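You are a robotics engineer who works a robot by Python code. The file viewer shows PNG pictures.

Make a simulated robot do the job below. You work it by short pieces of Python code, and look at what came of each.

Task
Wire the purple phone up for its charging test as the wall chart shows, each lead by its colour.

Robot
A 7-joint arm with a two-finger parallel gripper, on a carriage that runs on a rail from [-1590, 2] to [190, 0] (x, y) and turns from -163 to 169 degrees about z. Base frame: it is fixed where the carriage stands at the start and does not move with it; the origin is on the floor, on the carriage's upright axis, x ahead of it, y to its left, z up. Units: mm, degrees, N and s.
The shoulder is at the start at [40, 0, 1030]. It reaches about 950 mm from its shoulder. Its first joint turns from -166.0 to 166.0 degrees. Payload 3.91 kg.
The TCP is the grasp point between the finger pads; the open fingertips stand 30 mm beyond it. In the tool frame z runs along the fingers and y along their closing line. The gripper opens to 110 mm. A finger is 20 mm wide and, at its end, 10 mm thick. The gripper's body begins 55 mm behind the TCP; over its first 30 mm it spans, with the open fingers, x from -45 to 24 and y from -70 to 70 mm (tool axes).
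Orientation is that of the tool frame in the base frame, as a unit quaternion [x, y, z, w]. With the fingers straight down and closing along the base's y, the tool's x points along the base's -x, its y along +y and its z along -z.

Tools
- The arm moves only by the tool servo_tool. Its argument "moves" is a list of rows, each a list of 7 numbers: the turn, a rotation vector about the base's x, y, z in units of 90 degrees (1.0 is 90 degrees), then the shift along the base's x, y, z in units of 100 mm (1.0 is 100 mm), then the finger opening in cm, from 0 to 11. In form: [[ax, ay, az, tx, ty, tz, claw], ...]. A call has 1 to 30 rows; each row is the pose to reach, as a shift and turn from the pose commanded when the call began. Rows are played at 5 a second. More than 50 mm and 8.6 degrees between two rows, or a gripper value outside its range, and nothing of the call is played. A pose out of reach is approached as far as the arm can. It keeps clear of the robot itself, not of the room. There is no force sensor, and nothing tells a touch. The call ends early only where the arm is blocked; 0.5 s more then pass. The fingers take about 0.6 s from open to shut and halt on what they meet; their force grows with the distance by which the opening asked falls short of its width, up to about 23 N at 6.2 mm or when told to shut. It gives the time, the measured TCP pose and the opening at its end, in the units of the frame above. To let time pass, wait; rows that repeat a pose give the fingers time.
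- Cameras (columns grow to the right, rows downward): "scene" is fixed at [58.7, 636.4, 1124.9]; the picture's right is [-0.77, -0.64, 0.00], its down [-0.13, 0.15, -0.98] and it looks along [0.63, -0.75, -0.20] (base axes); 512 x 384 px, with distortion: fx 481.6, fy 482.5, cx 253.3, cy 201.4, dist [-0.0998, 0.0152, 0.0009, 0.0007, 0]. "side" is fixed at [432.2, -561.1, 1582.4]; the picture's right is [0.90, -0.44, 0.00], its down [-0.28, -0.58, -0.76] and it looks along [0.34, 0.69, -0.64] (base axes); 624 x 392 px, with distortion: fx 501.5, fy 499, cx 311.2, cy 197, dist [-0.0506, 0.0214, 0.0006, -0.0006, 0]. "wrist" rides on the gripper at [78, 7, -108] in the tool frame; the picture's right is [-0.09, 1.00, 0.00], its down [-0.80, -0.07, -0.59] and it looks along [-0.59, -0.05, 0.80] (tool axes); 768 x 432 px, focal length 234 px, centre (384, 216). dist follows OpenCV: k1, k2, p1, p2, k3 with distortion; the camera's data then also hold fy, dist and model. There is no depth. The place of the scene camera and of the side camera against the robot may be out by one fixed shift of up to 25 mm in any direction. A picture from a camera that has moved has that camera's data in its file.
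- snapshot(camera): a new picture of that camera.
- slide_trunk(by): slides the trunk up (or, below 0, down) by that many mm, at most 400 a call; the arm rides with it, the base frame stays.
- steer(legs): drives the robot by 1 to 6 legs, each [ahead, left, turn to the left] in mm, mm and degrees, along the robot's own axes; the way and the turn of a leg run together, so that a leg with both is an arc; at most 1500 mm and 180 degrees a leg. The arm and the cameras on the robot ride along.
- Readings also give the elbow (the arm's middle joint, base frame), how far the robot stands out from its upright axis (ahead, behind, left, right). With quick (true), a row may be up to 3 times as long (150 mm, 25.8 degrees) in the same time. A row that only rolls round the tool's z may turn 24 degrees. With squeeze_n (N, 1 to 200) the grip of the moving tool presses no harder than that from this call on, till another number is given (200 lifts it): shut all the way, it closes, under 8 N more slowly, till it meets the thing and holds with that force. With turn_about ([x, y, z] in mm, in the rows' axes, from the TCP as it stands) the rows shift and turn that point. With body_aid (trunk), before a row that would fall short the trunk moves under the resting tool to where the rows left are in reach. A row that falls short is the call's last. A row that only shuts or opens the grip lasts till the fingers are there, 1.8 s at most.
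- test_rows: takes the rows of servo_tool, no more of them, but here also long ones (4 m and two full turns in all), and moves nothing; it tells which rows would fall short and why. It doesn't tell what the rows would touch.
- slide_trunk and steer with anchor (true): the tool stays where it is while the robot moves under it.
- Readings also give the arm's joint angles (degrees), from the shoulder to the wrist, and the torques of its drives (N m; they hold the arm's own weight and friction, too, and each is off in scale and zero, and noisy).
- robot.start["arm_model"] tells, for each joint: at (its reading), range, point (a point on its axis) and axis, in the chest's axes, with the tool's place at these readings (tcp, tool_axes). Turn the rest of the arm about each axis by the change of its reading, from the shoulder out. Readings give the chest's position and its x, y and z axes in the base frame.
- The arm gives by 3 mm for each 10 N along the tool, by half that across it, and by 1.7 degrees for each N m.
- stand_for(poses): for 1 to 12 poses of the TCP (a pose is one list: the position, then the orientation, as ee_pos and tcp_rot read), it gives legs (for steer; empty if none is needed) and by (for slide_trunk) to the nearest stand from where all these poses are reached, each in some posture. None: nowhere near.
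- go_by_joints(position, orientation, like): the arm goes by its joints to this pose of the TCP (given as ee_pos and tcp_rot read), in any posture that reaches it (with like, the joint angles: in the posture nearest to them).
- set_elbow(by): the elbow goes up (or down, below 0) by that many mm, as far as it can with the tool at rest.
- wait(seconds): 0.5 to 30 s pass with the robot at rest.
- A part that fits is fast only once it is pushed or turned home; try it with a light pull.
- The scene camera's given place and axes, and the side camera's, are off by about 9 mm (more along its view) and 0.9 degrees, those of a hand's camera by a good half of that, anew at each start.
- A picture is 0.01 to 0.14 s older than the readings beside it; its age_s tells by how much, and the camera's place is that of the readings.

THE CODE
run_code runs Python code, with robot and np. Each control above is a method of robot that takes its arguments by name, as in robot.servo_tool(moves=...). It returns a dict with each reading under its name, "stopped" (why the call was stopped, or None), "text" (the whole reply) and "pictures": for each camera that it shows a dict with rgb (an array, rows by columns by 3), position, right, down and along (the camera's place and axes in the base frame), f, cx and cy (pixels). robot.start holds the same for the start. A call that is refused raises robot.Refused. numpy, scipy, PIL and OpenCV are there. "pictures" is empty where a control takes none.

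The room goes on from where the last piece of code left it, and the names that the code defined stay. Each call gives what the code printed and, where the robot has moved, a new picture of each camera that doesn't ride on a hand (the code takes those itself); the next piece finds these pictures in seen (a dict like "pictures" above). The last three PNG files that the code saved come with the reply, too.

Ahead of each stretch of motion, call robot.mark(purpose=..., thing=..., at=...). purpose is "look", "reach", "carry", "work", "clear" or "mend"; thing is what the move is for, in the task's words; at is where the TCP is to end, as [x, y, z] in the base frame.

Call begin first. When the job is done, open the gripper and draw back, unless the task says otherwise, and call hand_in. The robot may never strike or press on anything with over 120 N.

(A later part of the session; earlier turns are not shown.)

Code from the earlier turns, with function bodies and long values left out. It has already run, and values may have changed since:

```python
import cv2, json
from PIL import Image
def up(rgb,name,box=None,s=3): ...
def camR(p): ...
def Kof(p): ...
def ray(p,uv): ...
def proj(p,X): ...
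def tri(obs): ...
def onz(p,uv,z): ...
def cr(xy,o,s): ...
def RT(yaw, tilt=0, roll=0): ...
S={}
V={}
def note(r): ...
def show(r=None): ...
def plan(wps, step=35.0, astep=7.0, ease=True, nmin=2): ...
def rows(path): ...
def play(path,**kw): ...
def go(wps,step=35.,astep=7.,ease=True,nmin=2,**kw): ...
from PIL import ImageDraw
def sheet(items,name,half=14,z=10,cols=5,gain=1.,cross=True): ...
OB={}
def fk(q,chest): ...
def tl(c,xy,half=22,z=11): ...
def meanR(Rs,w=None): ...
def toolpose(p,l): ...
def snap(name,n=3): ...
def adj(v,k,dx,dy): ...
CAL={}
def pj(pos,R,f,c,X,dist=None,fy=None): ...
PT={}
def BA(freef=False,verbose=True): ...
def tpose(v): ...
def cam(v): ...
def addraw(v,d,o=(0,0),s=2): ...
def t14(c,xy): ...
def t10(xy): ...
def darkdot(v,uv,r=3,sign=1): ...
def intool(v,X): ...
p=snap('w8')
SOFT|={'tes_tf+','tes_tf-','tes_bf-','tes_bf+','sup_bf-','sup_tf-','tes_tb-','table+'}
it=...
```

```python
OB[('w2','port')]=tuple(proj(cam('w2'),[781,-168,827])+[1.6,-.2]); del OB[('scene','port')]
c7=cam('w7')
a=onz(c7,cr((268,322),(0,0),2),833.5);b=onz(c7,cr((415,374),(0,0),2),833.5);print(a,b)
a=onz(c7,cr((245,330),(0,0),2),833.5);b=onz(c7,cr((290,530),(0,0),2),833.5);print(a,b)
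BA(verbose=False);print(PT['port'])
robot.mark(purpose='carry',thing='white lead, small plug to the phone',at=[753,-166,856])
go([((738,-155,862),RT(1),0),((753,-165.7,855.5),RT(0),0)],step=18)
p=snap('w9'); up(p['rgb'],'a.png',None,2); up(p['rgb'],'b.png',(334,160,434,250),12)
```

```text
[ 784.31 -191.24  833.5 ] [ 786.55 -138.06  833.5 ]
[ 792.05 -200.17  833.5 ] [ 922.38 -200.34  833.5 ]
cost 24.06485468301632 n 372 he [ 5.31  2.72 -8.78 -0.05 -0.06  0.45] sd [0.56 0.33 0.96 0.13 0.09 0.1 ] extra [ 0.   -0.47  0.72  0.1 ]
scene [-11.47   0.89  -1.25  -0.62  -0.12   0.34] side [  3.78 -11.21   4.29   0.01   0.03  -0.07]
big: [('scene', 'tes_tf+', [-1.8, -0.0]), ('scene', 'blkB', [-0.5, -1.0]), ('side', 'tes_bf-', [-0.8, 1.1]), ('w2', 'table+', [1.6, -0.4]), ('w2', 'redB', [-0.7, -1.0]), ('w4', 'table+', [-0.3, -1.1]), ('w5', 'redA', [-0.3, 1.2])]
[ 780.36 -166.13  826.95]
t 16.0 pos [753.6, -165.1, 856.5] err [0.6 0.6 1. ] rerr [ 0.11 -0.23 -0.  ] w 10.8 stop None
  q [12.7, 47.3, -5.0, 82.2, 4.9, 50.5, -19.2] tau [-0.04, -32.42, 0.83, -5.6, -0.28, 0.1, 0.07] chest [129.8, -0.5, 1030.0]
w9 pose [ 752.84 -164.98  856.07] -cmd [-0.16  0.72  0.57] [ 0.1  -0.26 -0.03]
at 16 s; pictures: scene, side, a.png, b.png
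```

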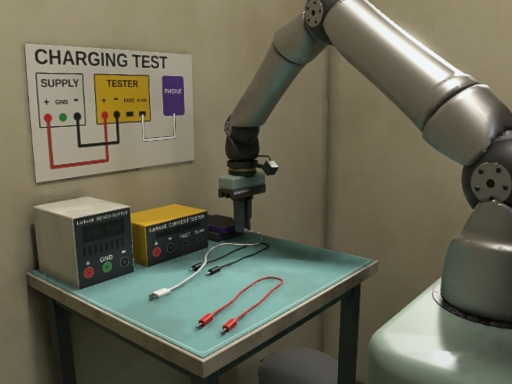

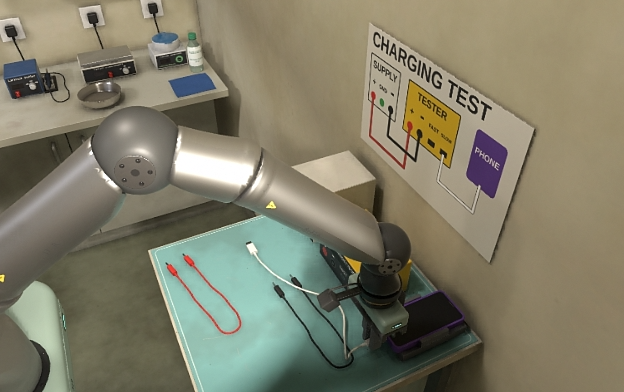

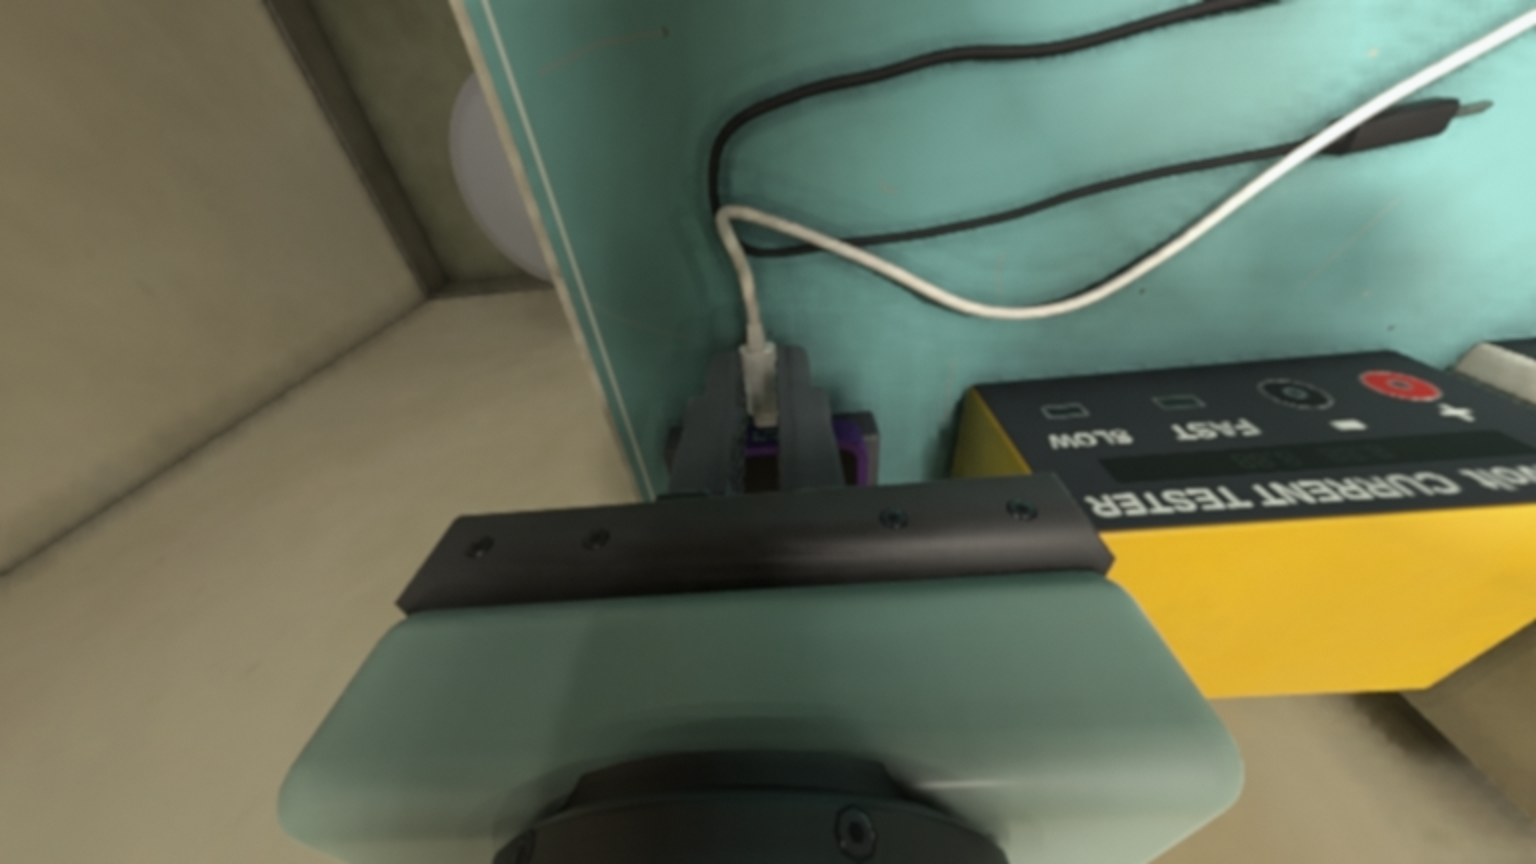

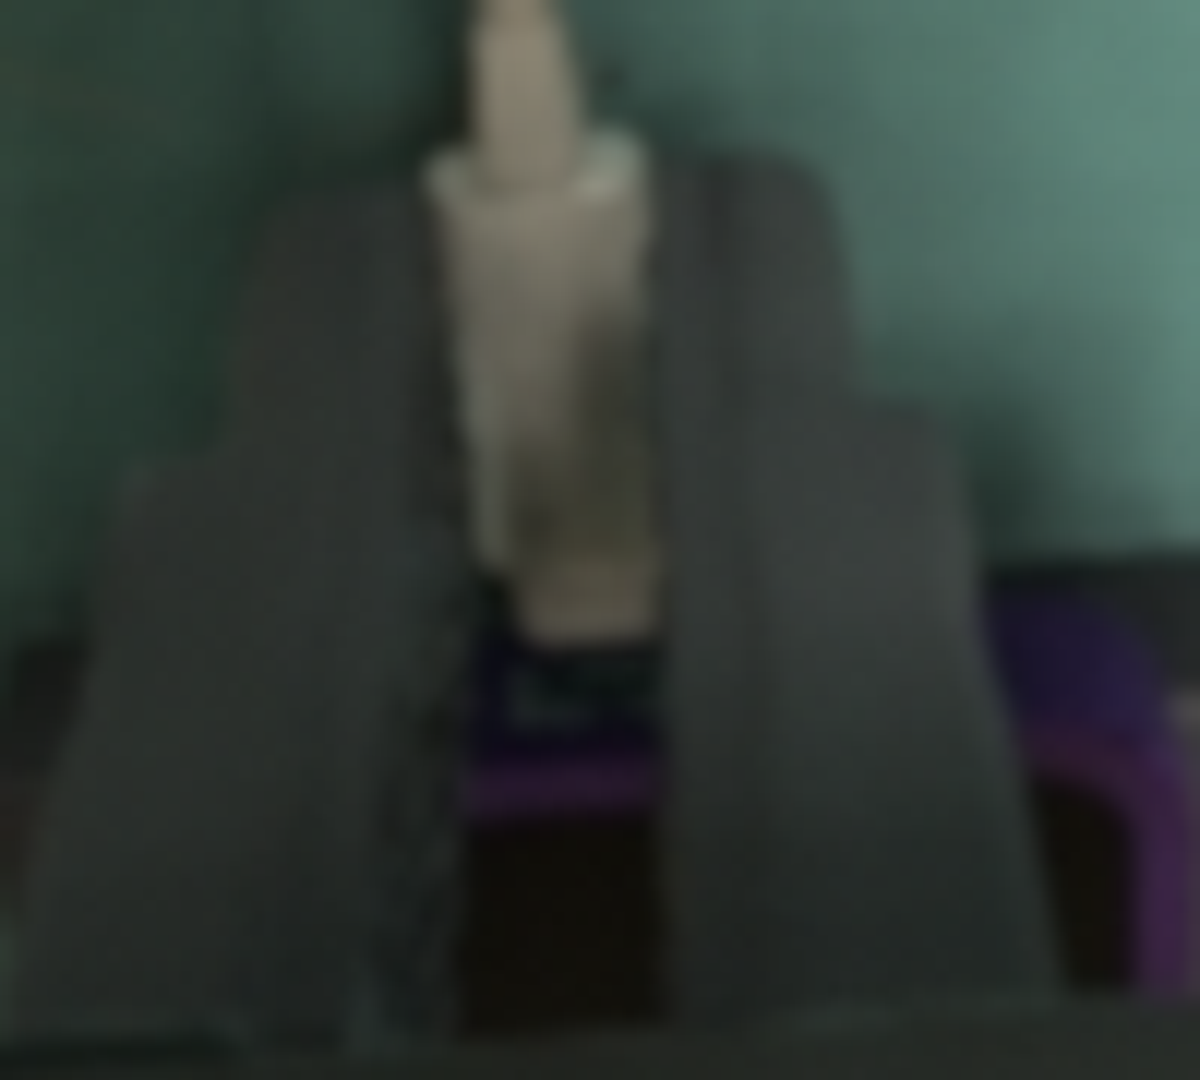

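```python
V['scene9']=seen['scene'];V['side9']=seen['side']
def snapf(name,n=12):
    p=snap(name,1); ims=[robot.snapshot(camera='wrist')['pictures']['wrist']['rgb'].astype(np.float32) for i in range(n)]
    p['rgbf']=np.mean(ims,0); p['rgb']=np.clip(p['rgbf']+.5,0,255).astype(np.uint8); print('noise',np.std(ims,0).mean()); return p
def zoom(v,c,half,z,name,lines=(),gam=.6,pts=(),hi=None):
    rgb=V[v].get('rgbf',V[v]['rgb']).astype(np.float32); T=(2*half[0]*z,2*half[1]*z)
    M=np.array([[z,0,T[0]/2-.5-c[0]*z],[0,z,T[1]/2-.5-c[1]*z]],float)
    t=cv2.warpAffine(rgb,M,T,flags=cv2.INTER_CUBIC); lo,h=np.percentile(t,[.2,99.5]); h=hi or h; t=255*np.clip((t-lo)/(h-lo),0,1)**gam
    im=Image.fromarray(t.astype(np.uint8)); d=ImageDraw.Draw(im)
    for X,col in lines:
        uv=np.atleast_2d(proj(cam(v),X))*z+M[:,2]; d.line([tuple(a) for a in uv],fill=col)
    if name: im.save(name)
    return im
p=snapf('w9')
addraw('w9',{'Ts':(1065,411),'Tf':(1178,402),'T-':(1295,394),'T+':(1400,386),'dot1':(1391,328),'dot4':(1143,291),'dot5':(665,32)})
addraw('w8',{'dot5':(550,134)})
for v,k in(('w9','dot1'),('w9','dot4'),('w9','dot5'),('w8','dot4'),('w8','dot5')): OB[(v,k)]=darkdot(v,OB[(v,k)],2)
sheet([(v,uv,k) for (v,k),uv in OB.items() if v=='w9'],'a.png',half=22,z=8,cols=4,gain='auto')
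zoom('w9',(383,210),(26,22),22,'b.png',hi=90)
```

```text
w9 pose [ 752.84 -164.98  856.07] -cmd [-0.16  0.72  0.57] [ 0.1  -0.26 -0.03]
noise 4.8278556
at 16 s; pictures: a.png, b.png
```

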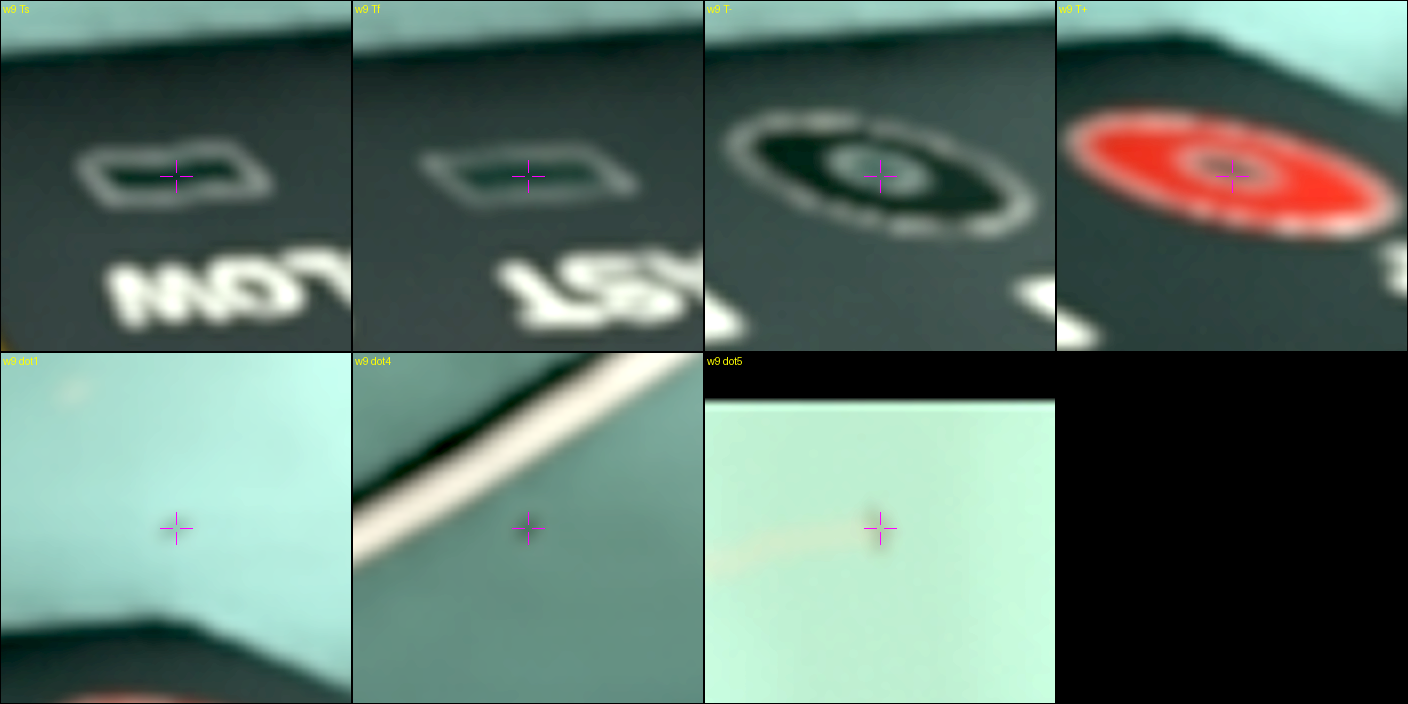

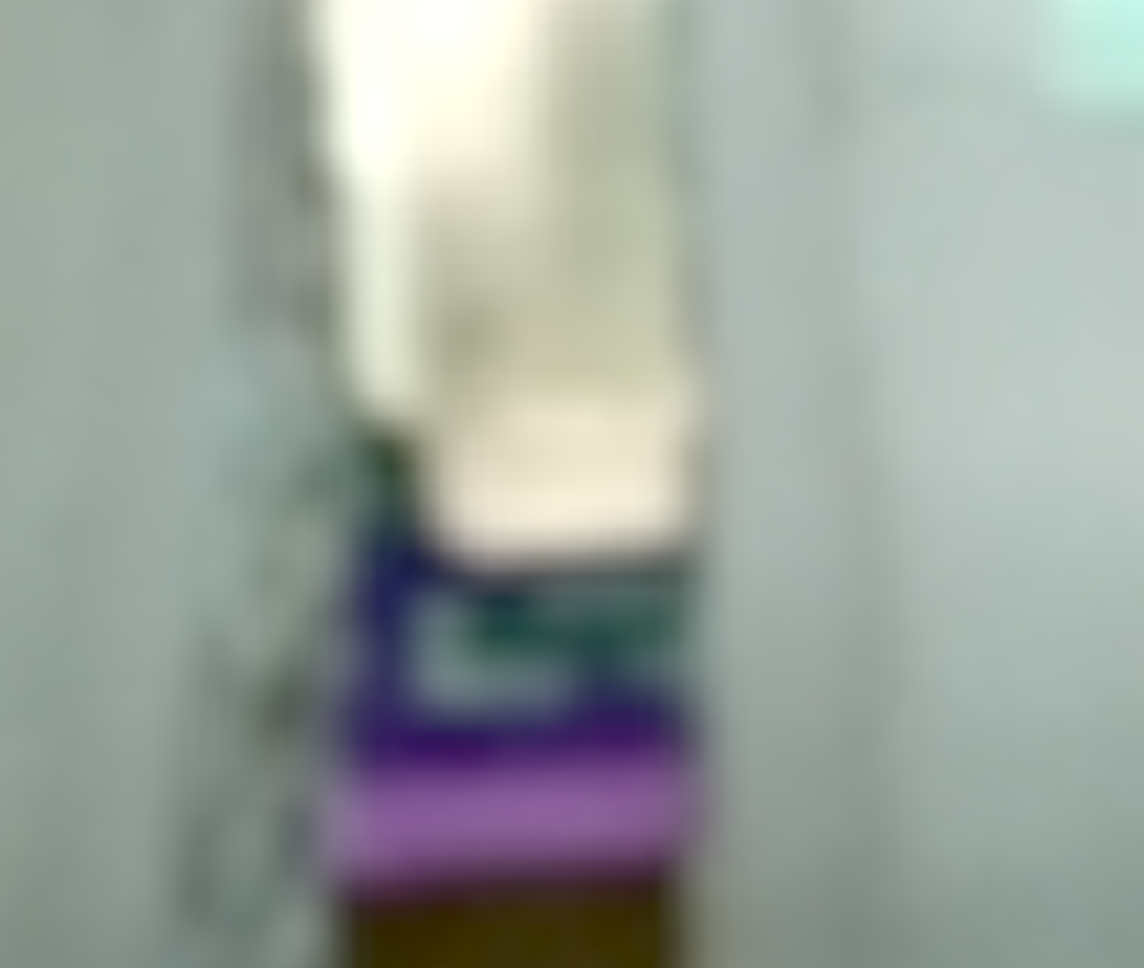

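```python
adj('w9','Ts',-.3,-.3);adj('w9','Tf',0,-.1);adj('w9','T-',-.1,-.4);adj('w9','T+',-.3,-.6)
OB[('w9','port')]=(383+(570-572)/22,210+(633-484)/22)
BA(verbose=False)
for k in('port','Ts','Tf','T-','T+','S-','S+','dot1','dot2','dot3','dot4','dot5'): print(k,PT[k])
print(tpose('w9')[0],tpose('w5')[0]); print('port in tool',intool('w9',PT['port']))
def toolray(uv,z=None,x=None,y=None):
    t,R=CAL['he']; v=R.apply([(uv[0]-383.5)/CAL['f'],(uv[1]-215.5)/CAL['f'],1.])
    i,val=(2,z) if z is not None else ((0,x) if x is not None else (1,y))
    return t+v*(val-t[i])/v[i]
print('tip',toolray((383+(560-572)/22,210+(563-484)/22),z=27.4),'front',toolray((381,210+(425-484)/22),z=25.6))
up(V['scene9']['rgb'],'a.png',(205,205,275,255),16)
```

```text
cost 25.439016771413428 n 398 he [ 5.24  2.69 -8.62 -0.06 -0.05  0.48] sd [0.52 0.3  0.94 0.12 0.09 0.09] extra [ 0.   -0.49  0.69  0.1 ]
scene [-10.33   0.52  -2.36  -0.57  -0.07   0.4 ] side [ 2.87 -9.5   3.62 -0.    0.1  -0.07]
big: [('scene', 'tes_tf+', [-2.0, 0.1]), ('scene', 'blkB', [-0.6, -1.0]), ('side', 'tes_bf-', [-0.8, 1.0]), ('w2', 'table+', [1.5, -0.4]), ('w2', 'redB', [-0.8, -1.0]), ('w4', 'table+', [-0.3, -1.1]), ('w5', 'redA', [-0.3, 1.2])]
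port [ 779.85 -165.7   827.29]
Ts [779.4  -53.64 828.09]
Tf [779.74 -12.46 827.65]
T- [779.99  28.39 827.95]
T+ [779.99  64.28 827.94]
S- [780.21 141.62 827.57]
S+ [780.44 217.48 827.72]
dot1 [771.88  83.55 800.72]
dot2 [625.88 115.38 800.17]
dot3 [ 749.98 -161.5   800.21]
dot4 [746.35 -21.36 801.43]
dot5 [ 656.81 -181.74  802.01]
[ 753.12 -165.23  856.03] [714.93 173.55 832.03]
port in tool [-26.6   -0.49  28.86]
tip [-22.4   -0.42  27.4 ] front [-15.29  -0.8   25.6 ]
at 16 s; pictures: a.png
```

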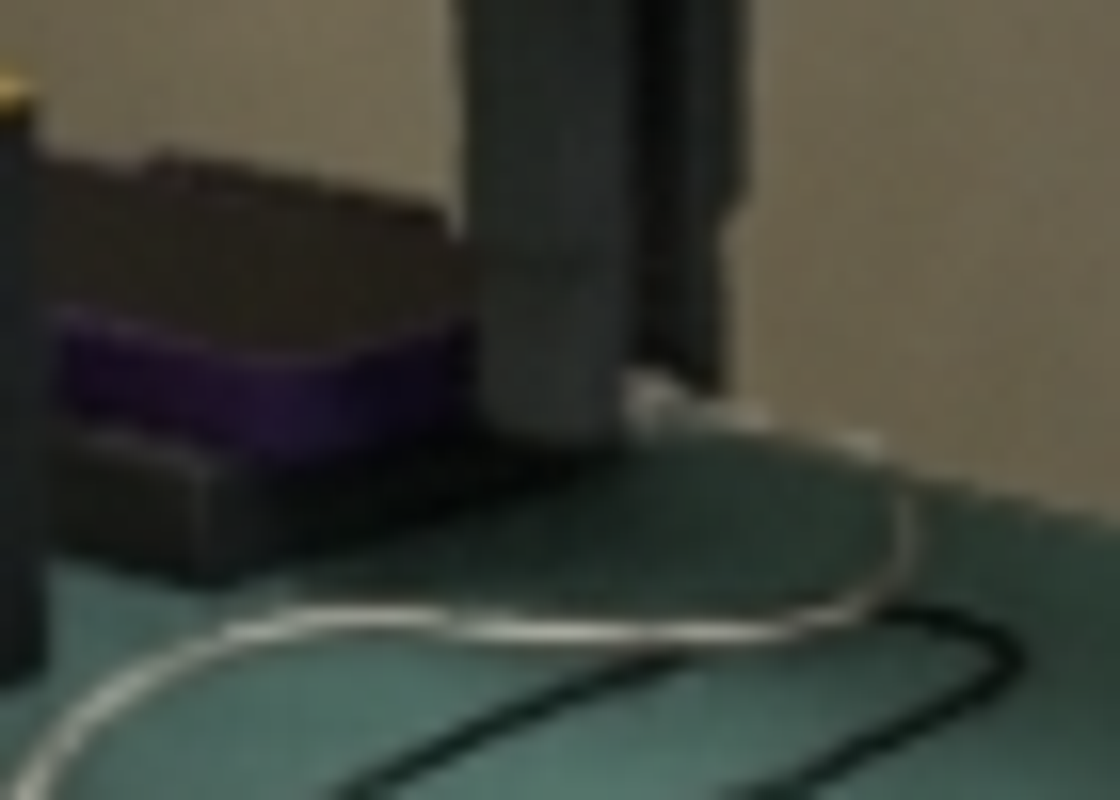

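```python
robot.mark(purpose='work',thing='white lead, small plug into the phone',at=[765,-166,856])
go([(S['cp']+[8,0,-.3],RT(0),0)],step=3,ease=False)
p=snapf('w10',8)
def flow(a,b,box):
    # shift of a patch between two wrist pictures
    A=V[a]['rgb'].astype(np.float32).mean(2);B=V[b]['rgb'].astype(np.float32).mean(2)
    x0,y0,x1,y1=box; T=A[y0:y1,x0:x1]; m=25; r=cv2.matchTemplate(B[max(y0-m,0):y1+m,x0-m:x1+m],T,cv2.TM_CCOEFF_NORMED); j,i=np.unravel_index(r.argmax(),r.shape)
    a_=r[j,i-1:i+2];b_=r[j-1:j+2,i]
    return np.array([i-m+.5*(a_[0]-a_[2])/(a_[0]-2*a_[1]+a_[2]),j-min(m,y0)+.5*(b_[0]-b_[2])/(b_[0]-2*b_[1]+b_[2])])
def side_by_side(vs,c,half,z,name,**kw):
    ims=[zoom(v,c,half,z,None,**kw) for v in vs]; W=Image.new('RGB',(sum(i.width for i in ims),ims[0].height))
    for n,i in enumerate(ims): W.paste(i,(n*i.width,0))
    W.save(name)
side_by_side(['w9','w10'],(382,200),(24,36),14,'a.png',hi=130)
for k in('Ts','T-'):
    uv=np.array(OB[('w9',k)]);u,v_=uv.round().astype(int);n=uv+flow('w9','w10',(u-16,v_-9,u+16,v_+9));print(k,n,proj(cam('w10'),PT[k]))
print(intool('w10',PT['port']))
```

```text
t 16.9 pos [759.9, -166.6, 857.1] err [-1.1 -0.9  1.9] rerr [ 0.11  0.   -0.11] w 10.8 stop None
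  q [12.5, 48.3, -5.0, 80.3, 4.8, 51.7, -18.9] tau [-0.61, -33.24, 1.33, -6.96, 0.03, -0.75, 0.04] chest [129.5, -0.6, 1030.0]
w10 pose [ 760.18 -166.17  856.45] -cmd [-0.82 -0.47  1.25] [ 0.12  0.06 -0.13]
noise 4.570533
Ts [534.38 198.2 ] [535.76 196.76]
T- [652.41 189.29] [653.65 187.55]
[-19.7    0.45  29.14]
at 17 s; pictures: scene, side, a.png
```

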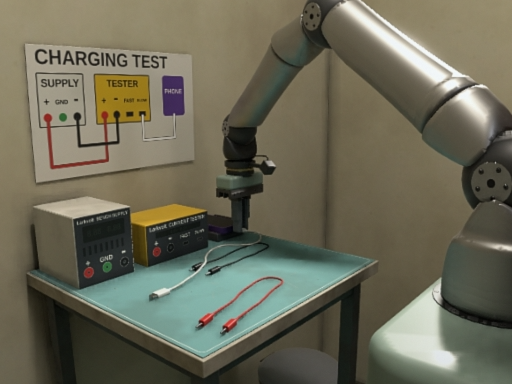

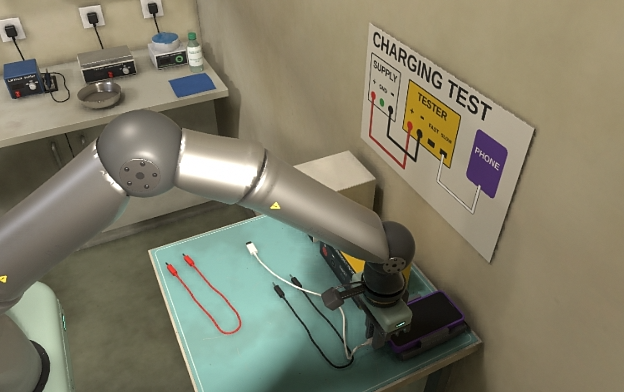

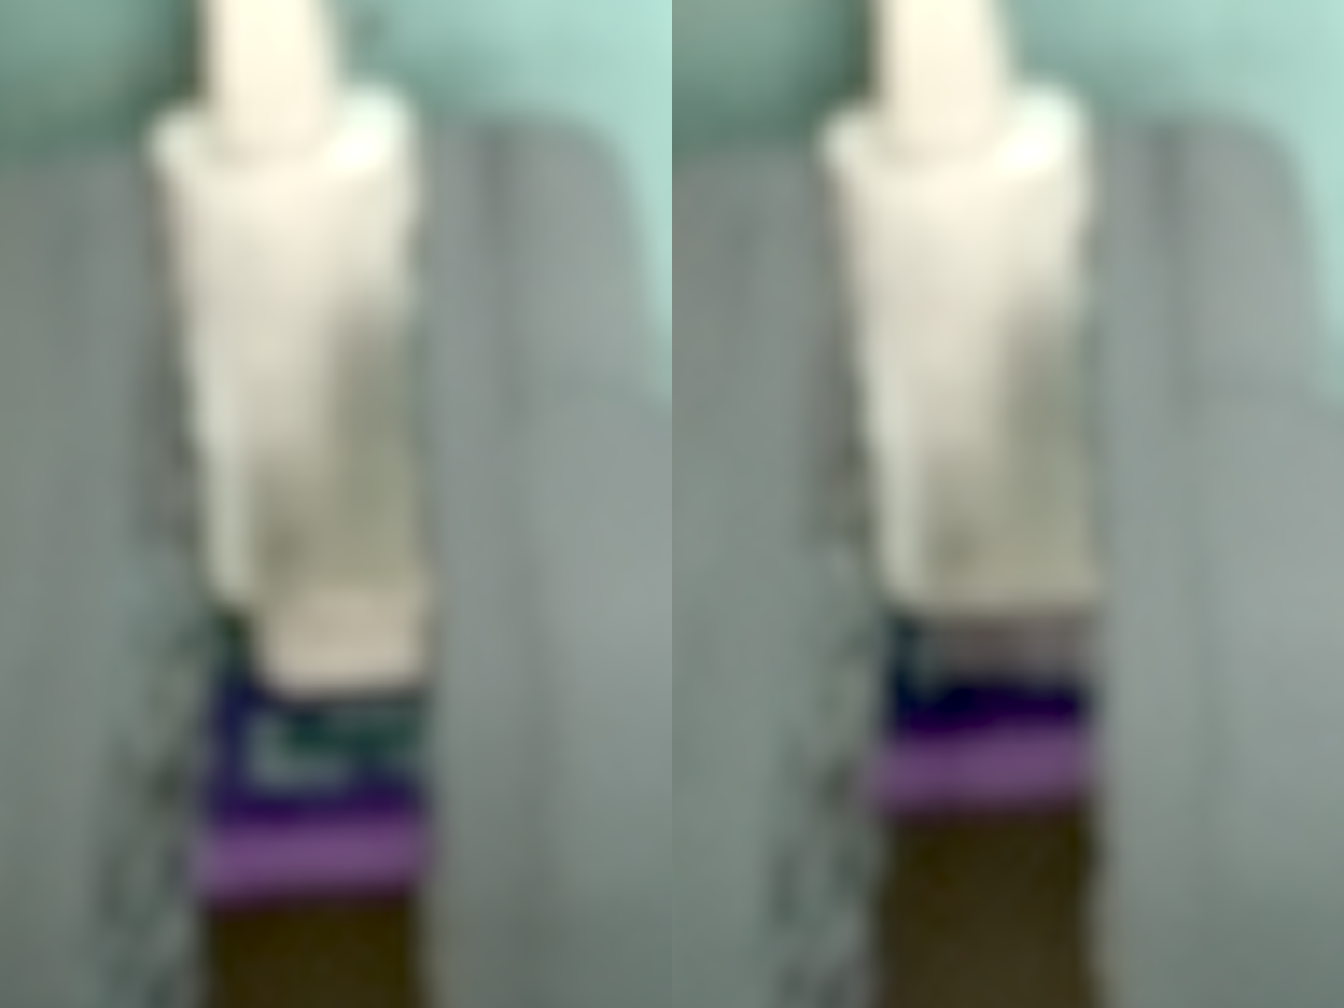

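```python
go([(S['cp']+[6.5,0,0],RT(0),0)],step=2.5,ease=False)
p=snapf('w11',8)
side_by_side(['w10','w11'],(382,200),(24,36),14,'a.png',hi=130)
for k in('Ts','T-'):
    uv=np.array(OB[('w9',k)]);u,v_=uv.round().astype(int);n=uv+flow('w9','w11',(u-16,v_-9,u+16,v_+9));print(k,n,proj(cam('w11'),PT[k]))
print(intool('w11',PT['port'])); up(p['rgb'],'b.png',None,2)
```

```text
t 17.8 pos [764.5, -166.3, 856.6] err [-3.  -0.6  1.4] rerr [0.11 0.34 0.  ] w 10.8 stop None
  q [12.4, 49.2, -5.1, 78.5, 4.8, 52.9, -18.6] tau [-1.11, -34.67, 2.23, -7.77, 0.41, -1.59, 0.06] chest [129.4, -0.6, 1030.0]
w11 pose [ 764.45 -165.81  855.87] -cmd [-3.05 -0.11  0.67] [ 0.07  0.42 -0.04]
noise 3.5142202
Ts [536.6  192.19] [537.39 192.75]
T- [657.01 183.11] [657.41 183.48]
[-15.6    0.08  28.46]
at 18 s; pictures: scene, side, a.png, b.png
```

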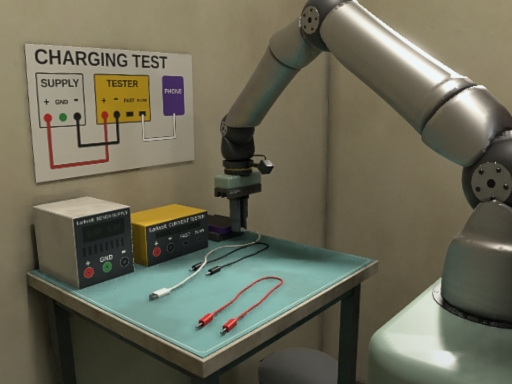

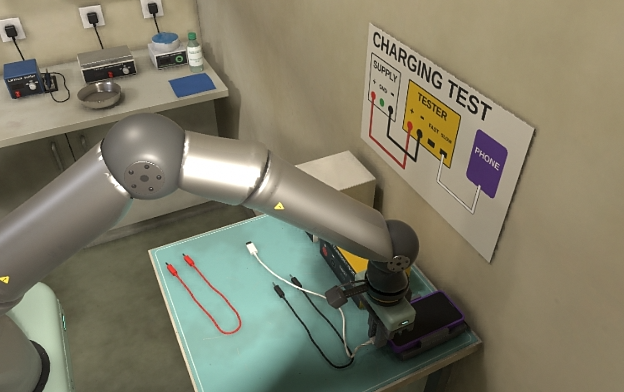

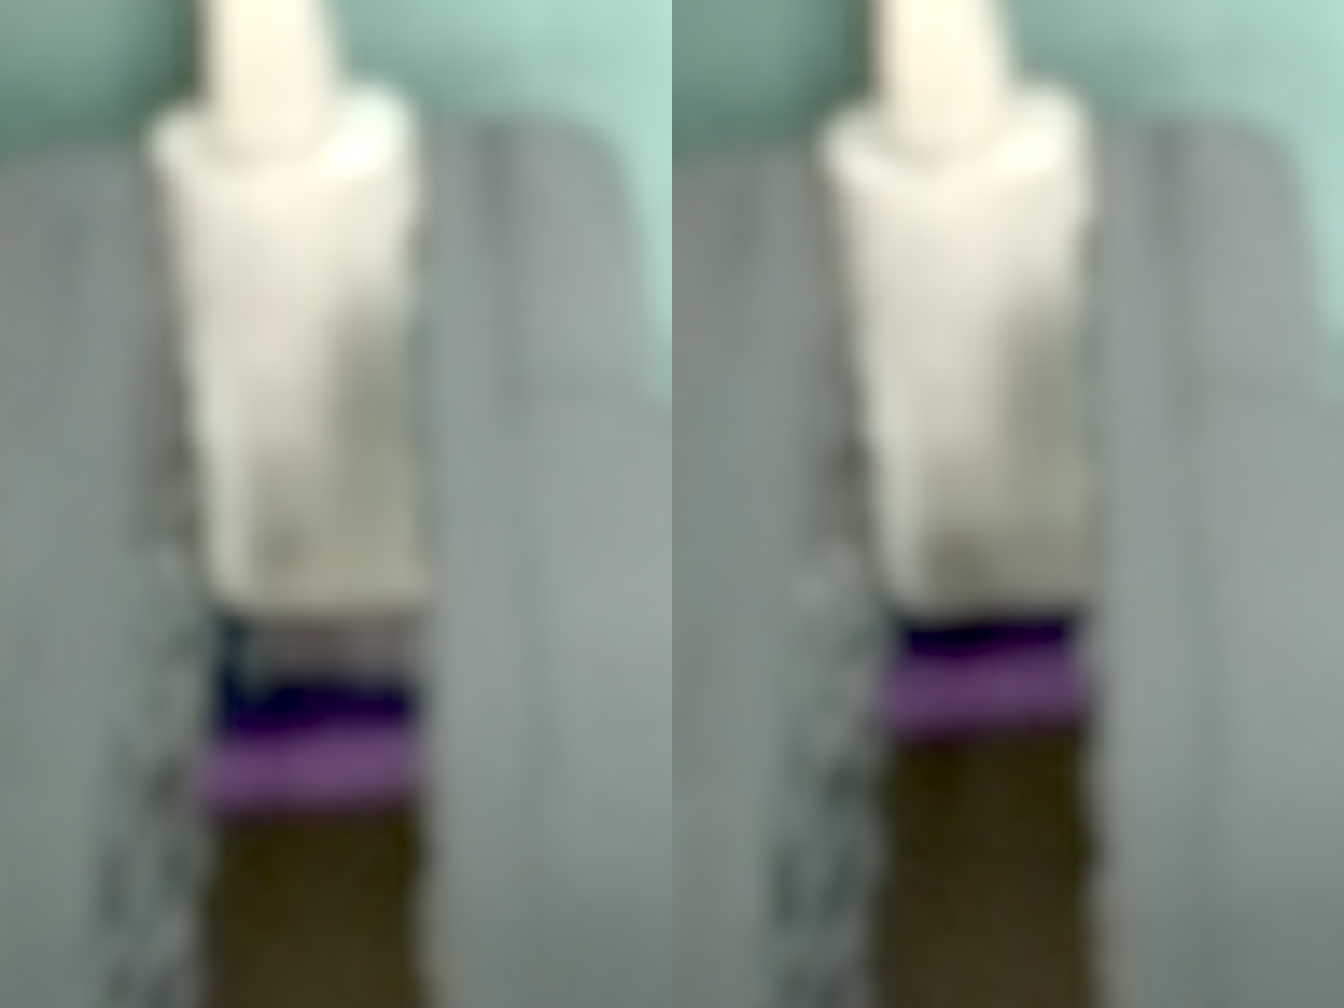

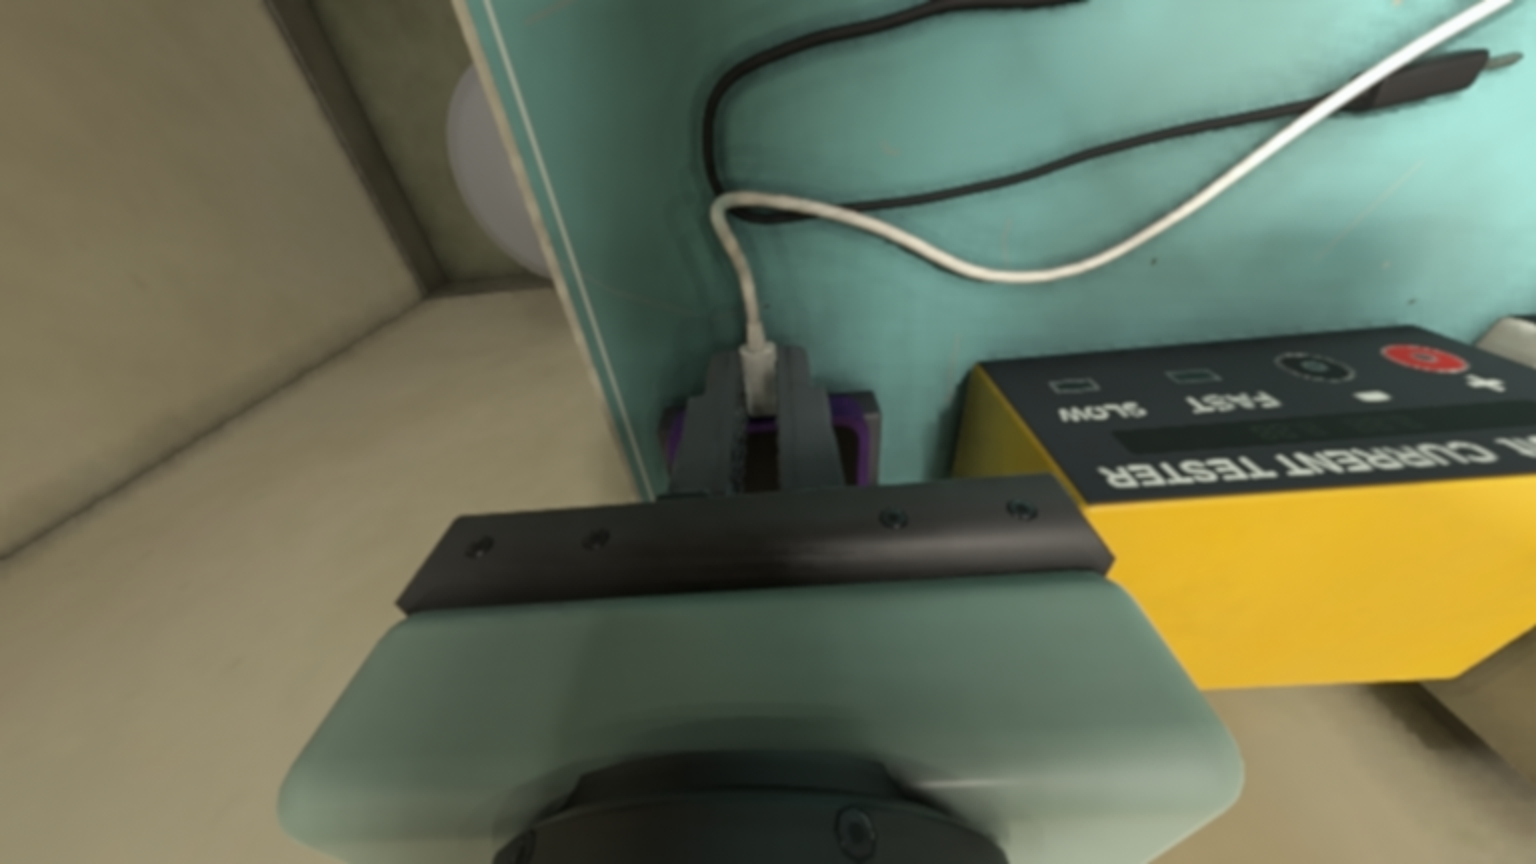

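```python
def rowprof(v,u0,u1,v0,v1,ch=None):
    a=V[v].get('rgbf',V[v]['rgb']).astype(float)[v0:v1,u0:u1].mean(1); return a
def edge_phone(v):
    a=rowprof(v,378,387,205,232); s=a[:,2]-a[:,1]  # purple
    i=s.argmax(); h=s[i]/2
    for j in range(i,len(s)-1):
        if s[j]>=h>s[j+1]: return 205+j+(s[j]-h)/(s[j]-s[j+1])
go([(S['cp']+[2,0,0],RT(0),0)],step=2.5,ease=False,nmin=1)
p=snapf('w12',6)
print([ (v,round(edge_phone(v),2)) for v in('w9','w10','w11','w12')])
side_by_side(['w11','w12'],(382,200),(24,36),14,'a.png',hi=130)
```

```text
t 18.1 pos [765.0, -166.2, 856.6] err [-4.5 -0.5  1.4] rerr [0.   0.46 0.  ] w 10.8 stop None
  q [12.3, 49.4, -5.1, 78.2, 4.7, 53.2, -18.5] tau [-0.63, -35.39, 2.66, -9.2, 0.52, -2.35, -0.04] chest [129.1, -0.6, 1030.0]
w12 pose [ 764.72 -166.14  856.46] -cmd [-4.78 -0.44  1.26] [ 0.06  0.5  -0.06]
noise 4.647649
[('w9', np.float64(226.98)), ('w10', np.float64(220.69)), ('w11', np.float64(215.17)), ('w12', np.float64(214.58))]
at 18 s; pictures: scene, side, a.png
```

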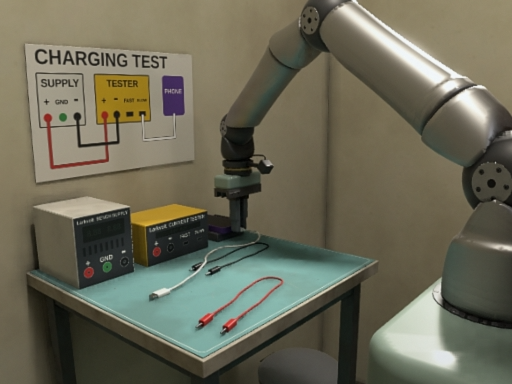

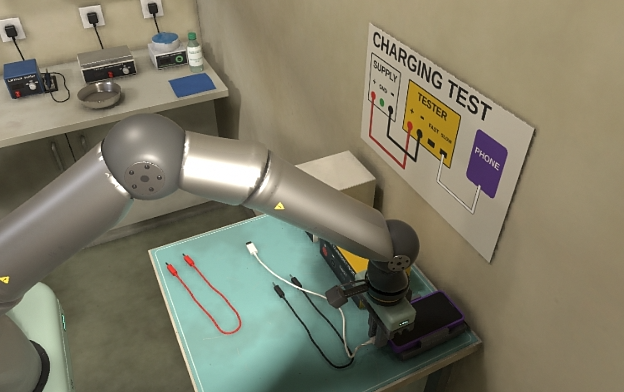

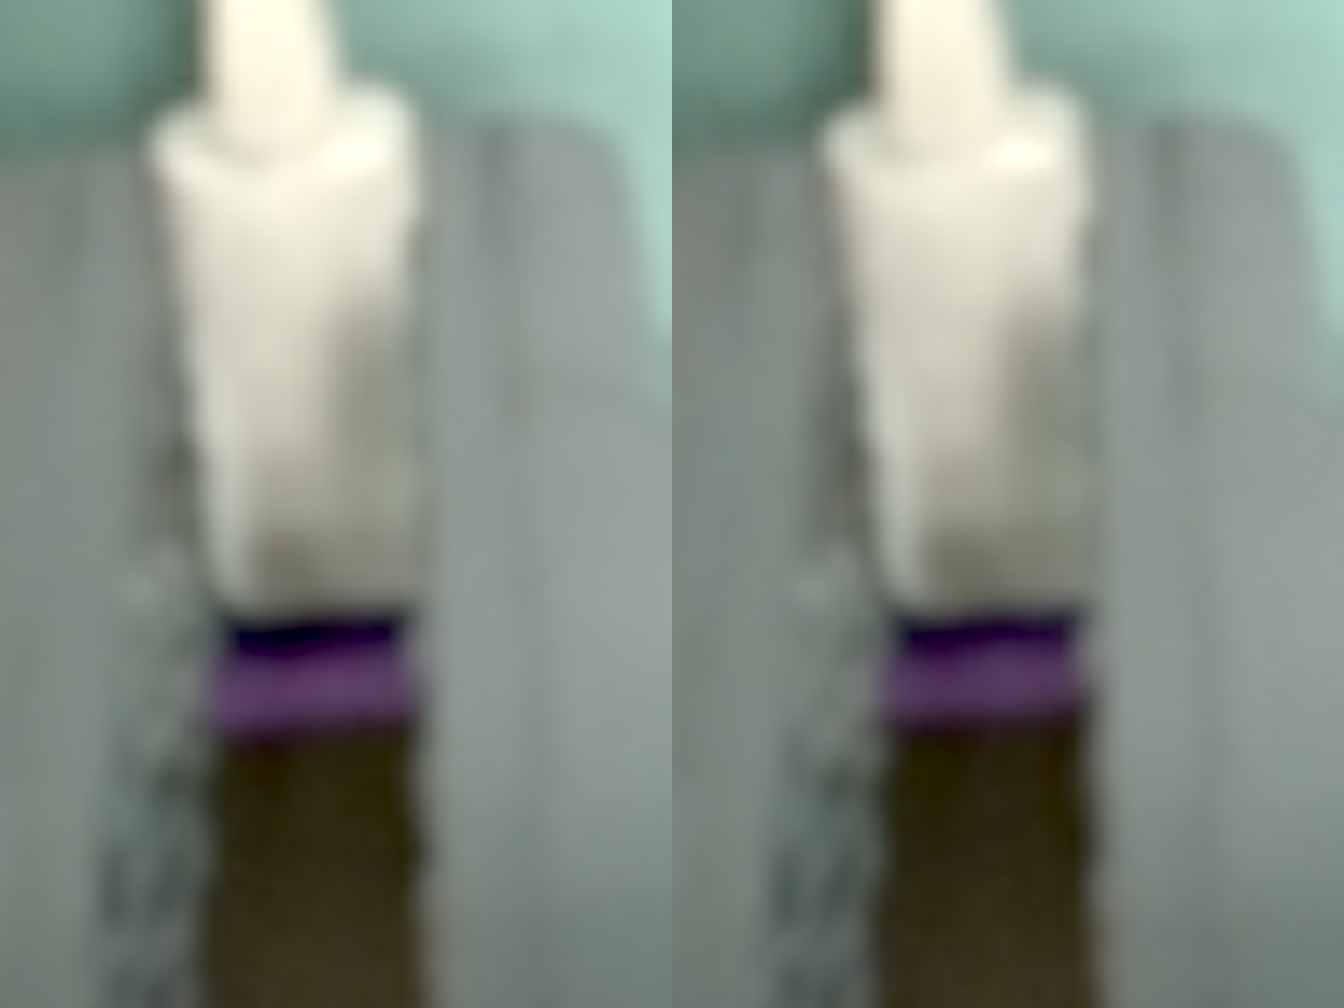

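```python
robot.mark(purpose='work',thing='white lead, light pull on the small plug',at=[763,-166,856])
go([(np.array([763.0,-165.7,855.4]),RT(0),0)],step=3.5,ease=False)
p=snapf('w13',6)
print([ (v,round(edge_phone(v),2)) for v in('w11','w12','w13')])
side_by_side(['w12','w13'],(382,200),(24,36),14,'a.png',hi=130)
up(seen['side']['rgb'],'b.png',(220,215,380,380),7)
```

```text
t 18.7 pos [764.5, -166.1, 856.3] err [ 1.5 -0.4  0.9] rerr [-0.11 -0.46  0.  ] w 10.8 stop None
  q [12.4, 48.6, -5.0, 79.7, 4.8, 51.5, -18.7] tau [0.03, -33.08, 2.11, -4.21, 0.08, 1.19, -0.04] chest [131.0, -0.0, 1028.6]
w13 pose [ 764.47 -165.69  855.72] -cmd [1.47 0.01 0.32] [-0.08 -0.4  -0.01]
noise 4.5021358
[('w11', np.float64(215.17)), ('w12', np.float64(214.58)), ('w13', np.float64(214.75))]
at 19 s; pictures: scene, side, a.png, b.png
```

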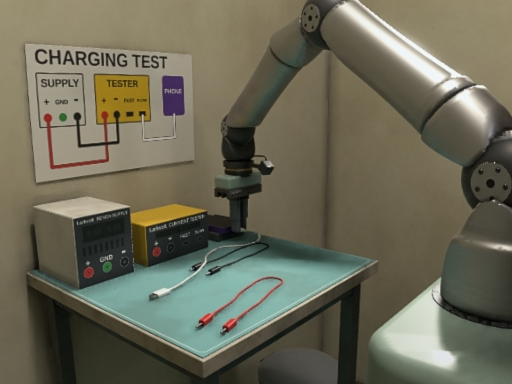

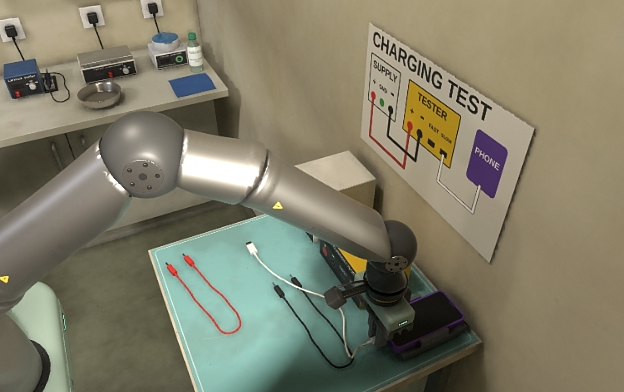

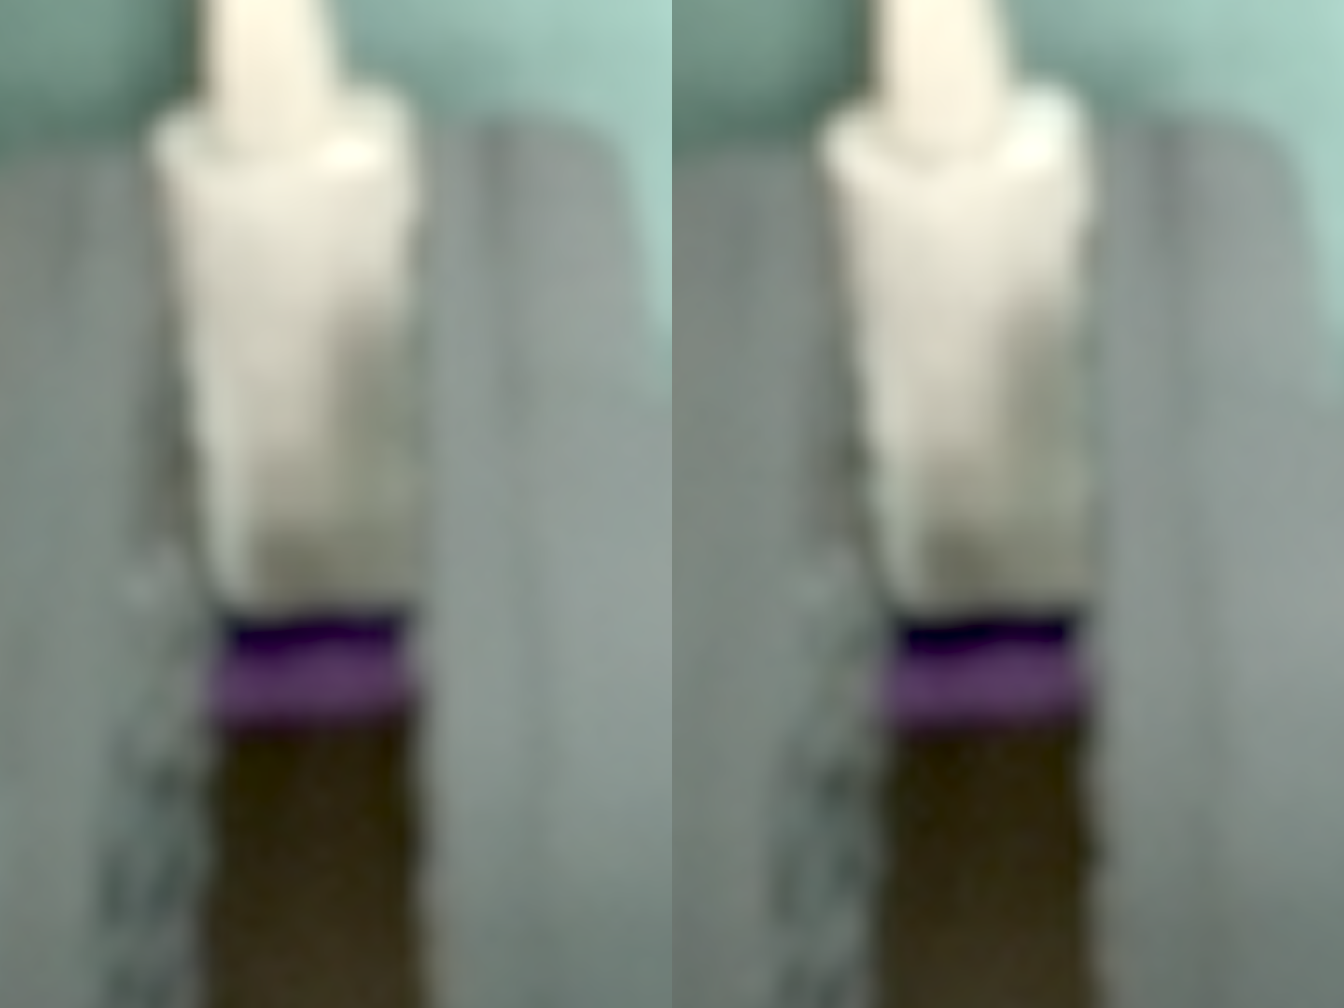

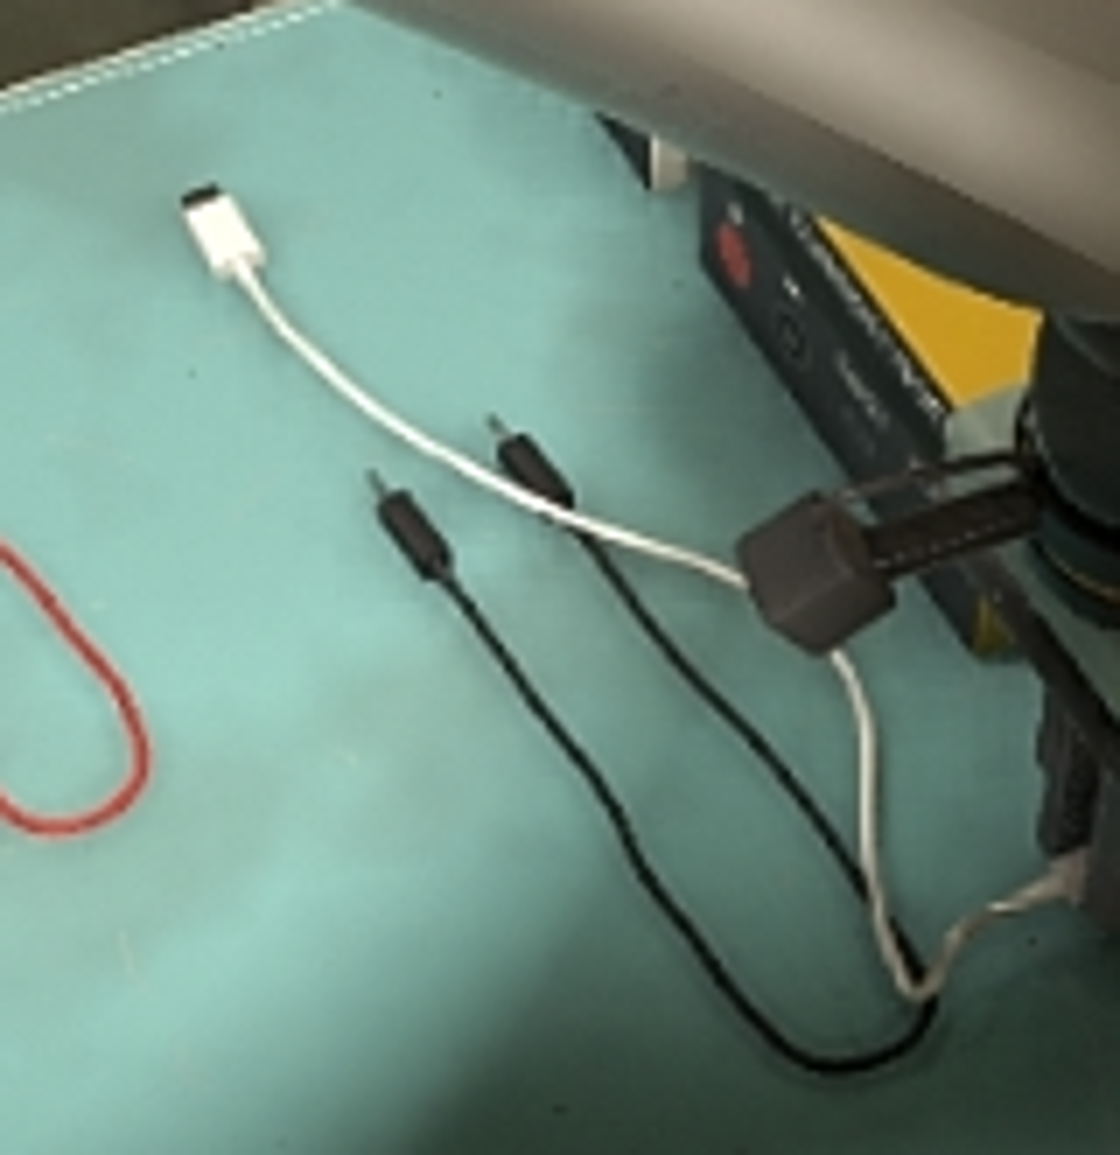

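```python
cs=cam('side')
def s7(xy): return cr(xy,(220,215),7)
A=onz(cs,s7((204,203)),808.5);B=onz(cs,s7((240,262)),808.5);d=A-B;print(A,B,np.degrees(np.arctan2(d[1],d[0])))
yaw=np.degrees(np.arctan2(d[1],d[0])); u=d/np.linalg.norm(d); G=A-16*u; print(G)
robot.mark(purpose='clear',thing='white lead, small plug',at=[755,-164,890])
play([(np.array([764.3,-165.7,855.6]),RT(0),30.)])
robot.mark(purpose='reach',thing='white lead, big plug',at=[float(G[0]),float(G[1]),832])
go([((758,-164,884),RT(2),30),((712,-70,915),RT(35),33),((G[0]+8,G[1]-60,905),RT(yaw-15),36),((G[0]-8*u[0],G[1]-8*u[1],872),RT(yaw),36)],step=36,astep=7.5)
p=snapf('w14',4); up(p['rgb'],'a.png',None,2); up(p['rgb'],'b.png',(324,130,444,240),10)
```

```text
[651.91 172.11 808.5 ] [652.79 143.74 808.5 ] 91.79170301334493
[652.41 156.12 808.5 ]
t 19.3 pos [764.7, -165.5, 855.4] err [ 0.4  0.2 -0.2] rerr [ 0.23 -0.23  0.  ] w 29.7 stop None
  q [12.6, 48.7, -4.9, 79.4, 5.0, 51.9, -18.8] tau [0.5, -33.44, 1.01, -5.9, -0.2, 0.13, -0.02] chest [130.0, 0.8, 1029.8]
t 22.6 pos [652.7, 148.3, 874.1] err [0.04 0.18 2.1 ] rerr [-0.08  0.08  0.15] w 35.4 stop None
  q [-3.2, 34.7, 17.9, 105.4, -15.2, 42.3, -62.4] tau [0.76, -27.0, 3.33, -4.82, -0.13, -0.01, 0.07] chest [130.0, 0.8, 1029.8]
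w14 pose [653.33 148.16 874.45] -cmd [0.67 0.04 2.45] [-0.14  0.07  0.08]
noise 3.6477668
at 23 s; pictures: scene, side, a.png, b.png
```

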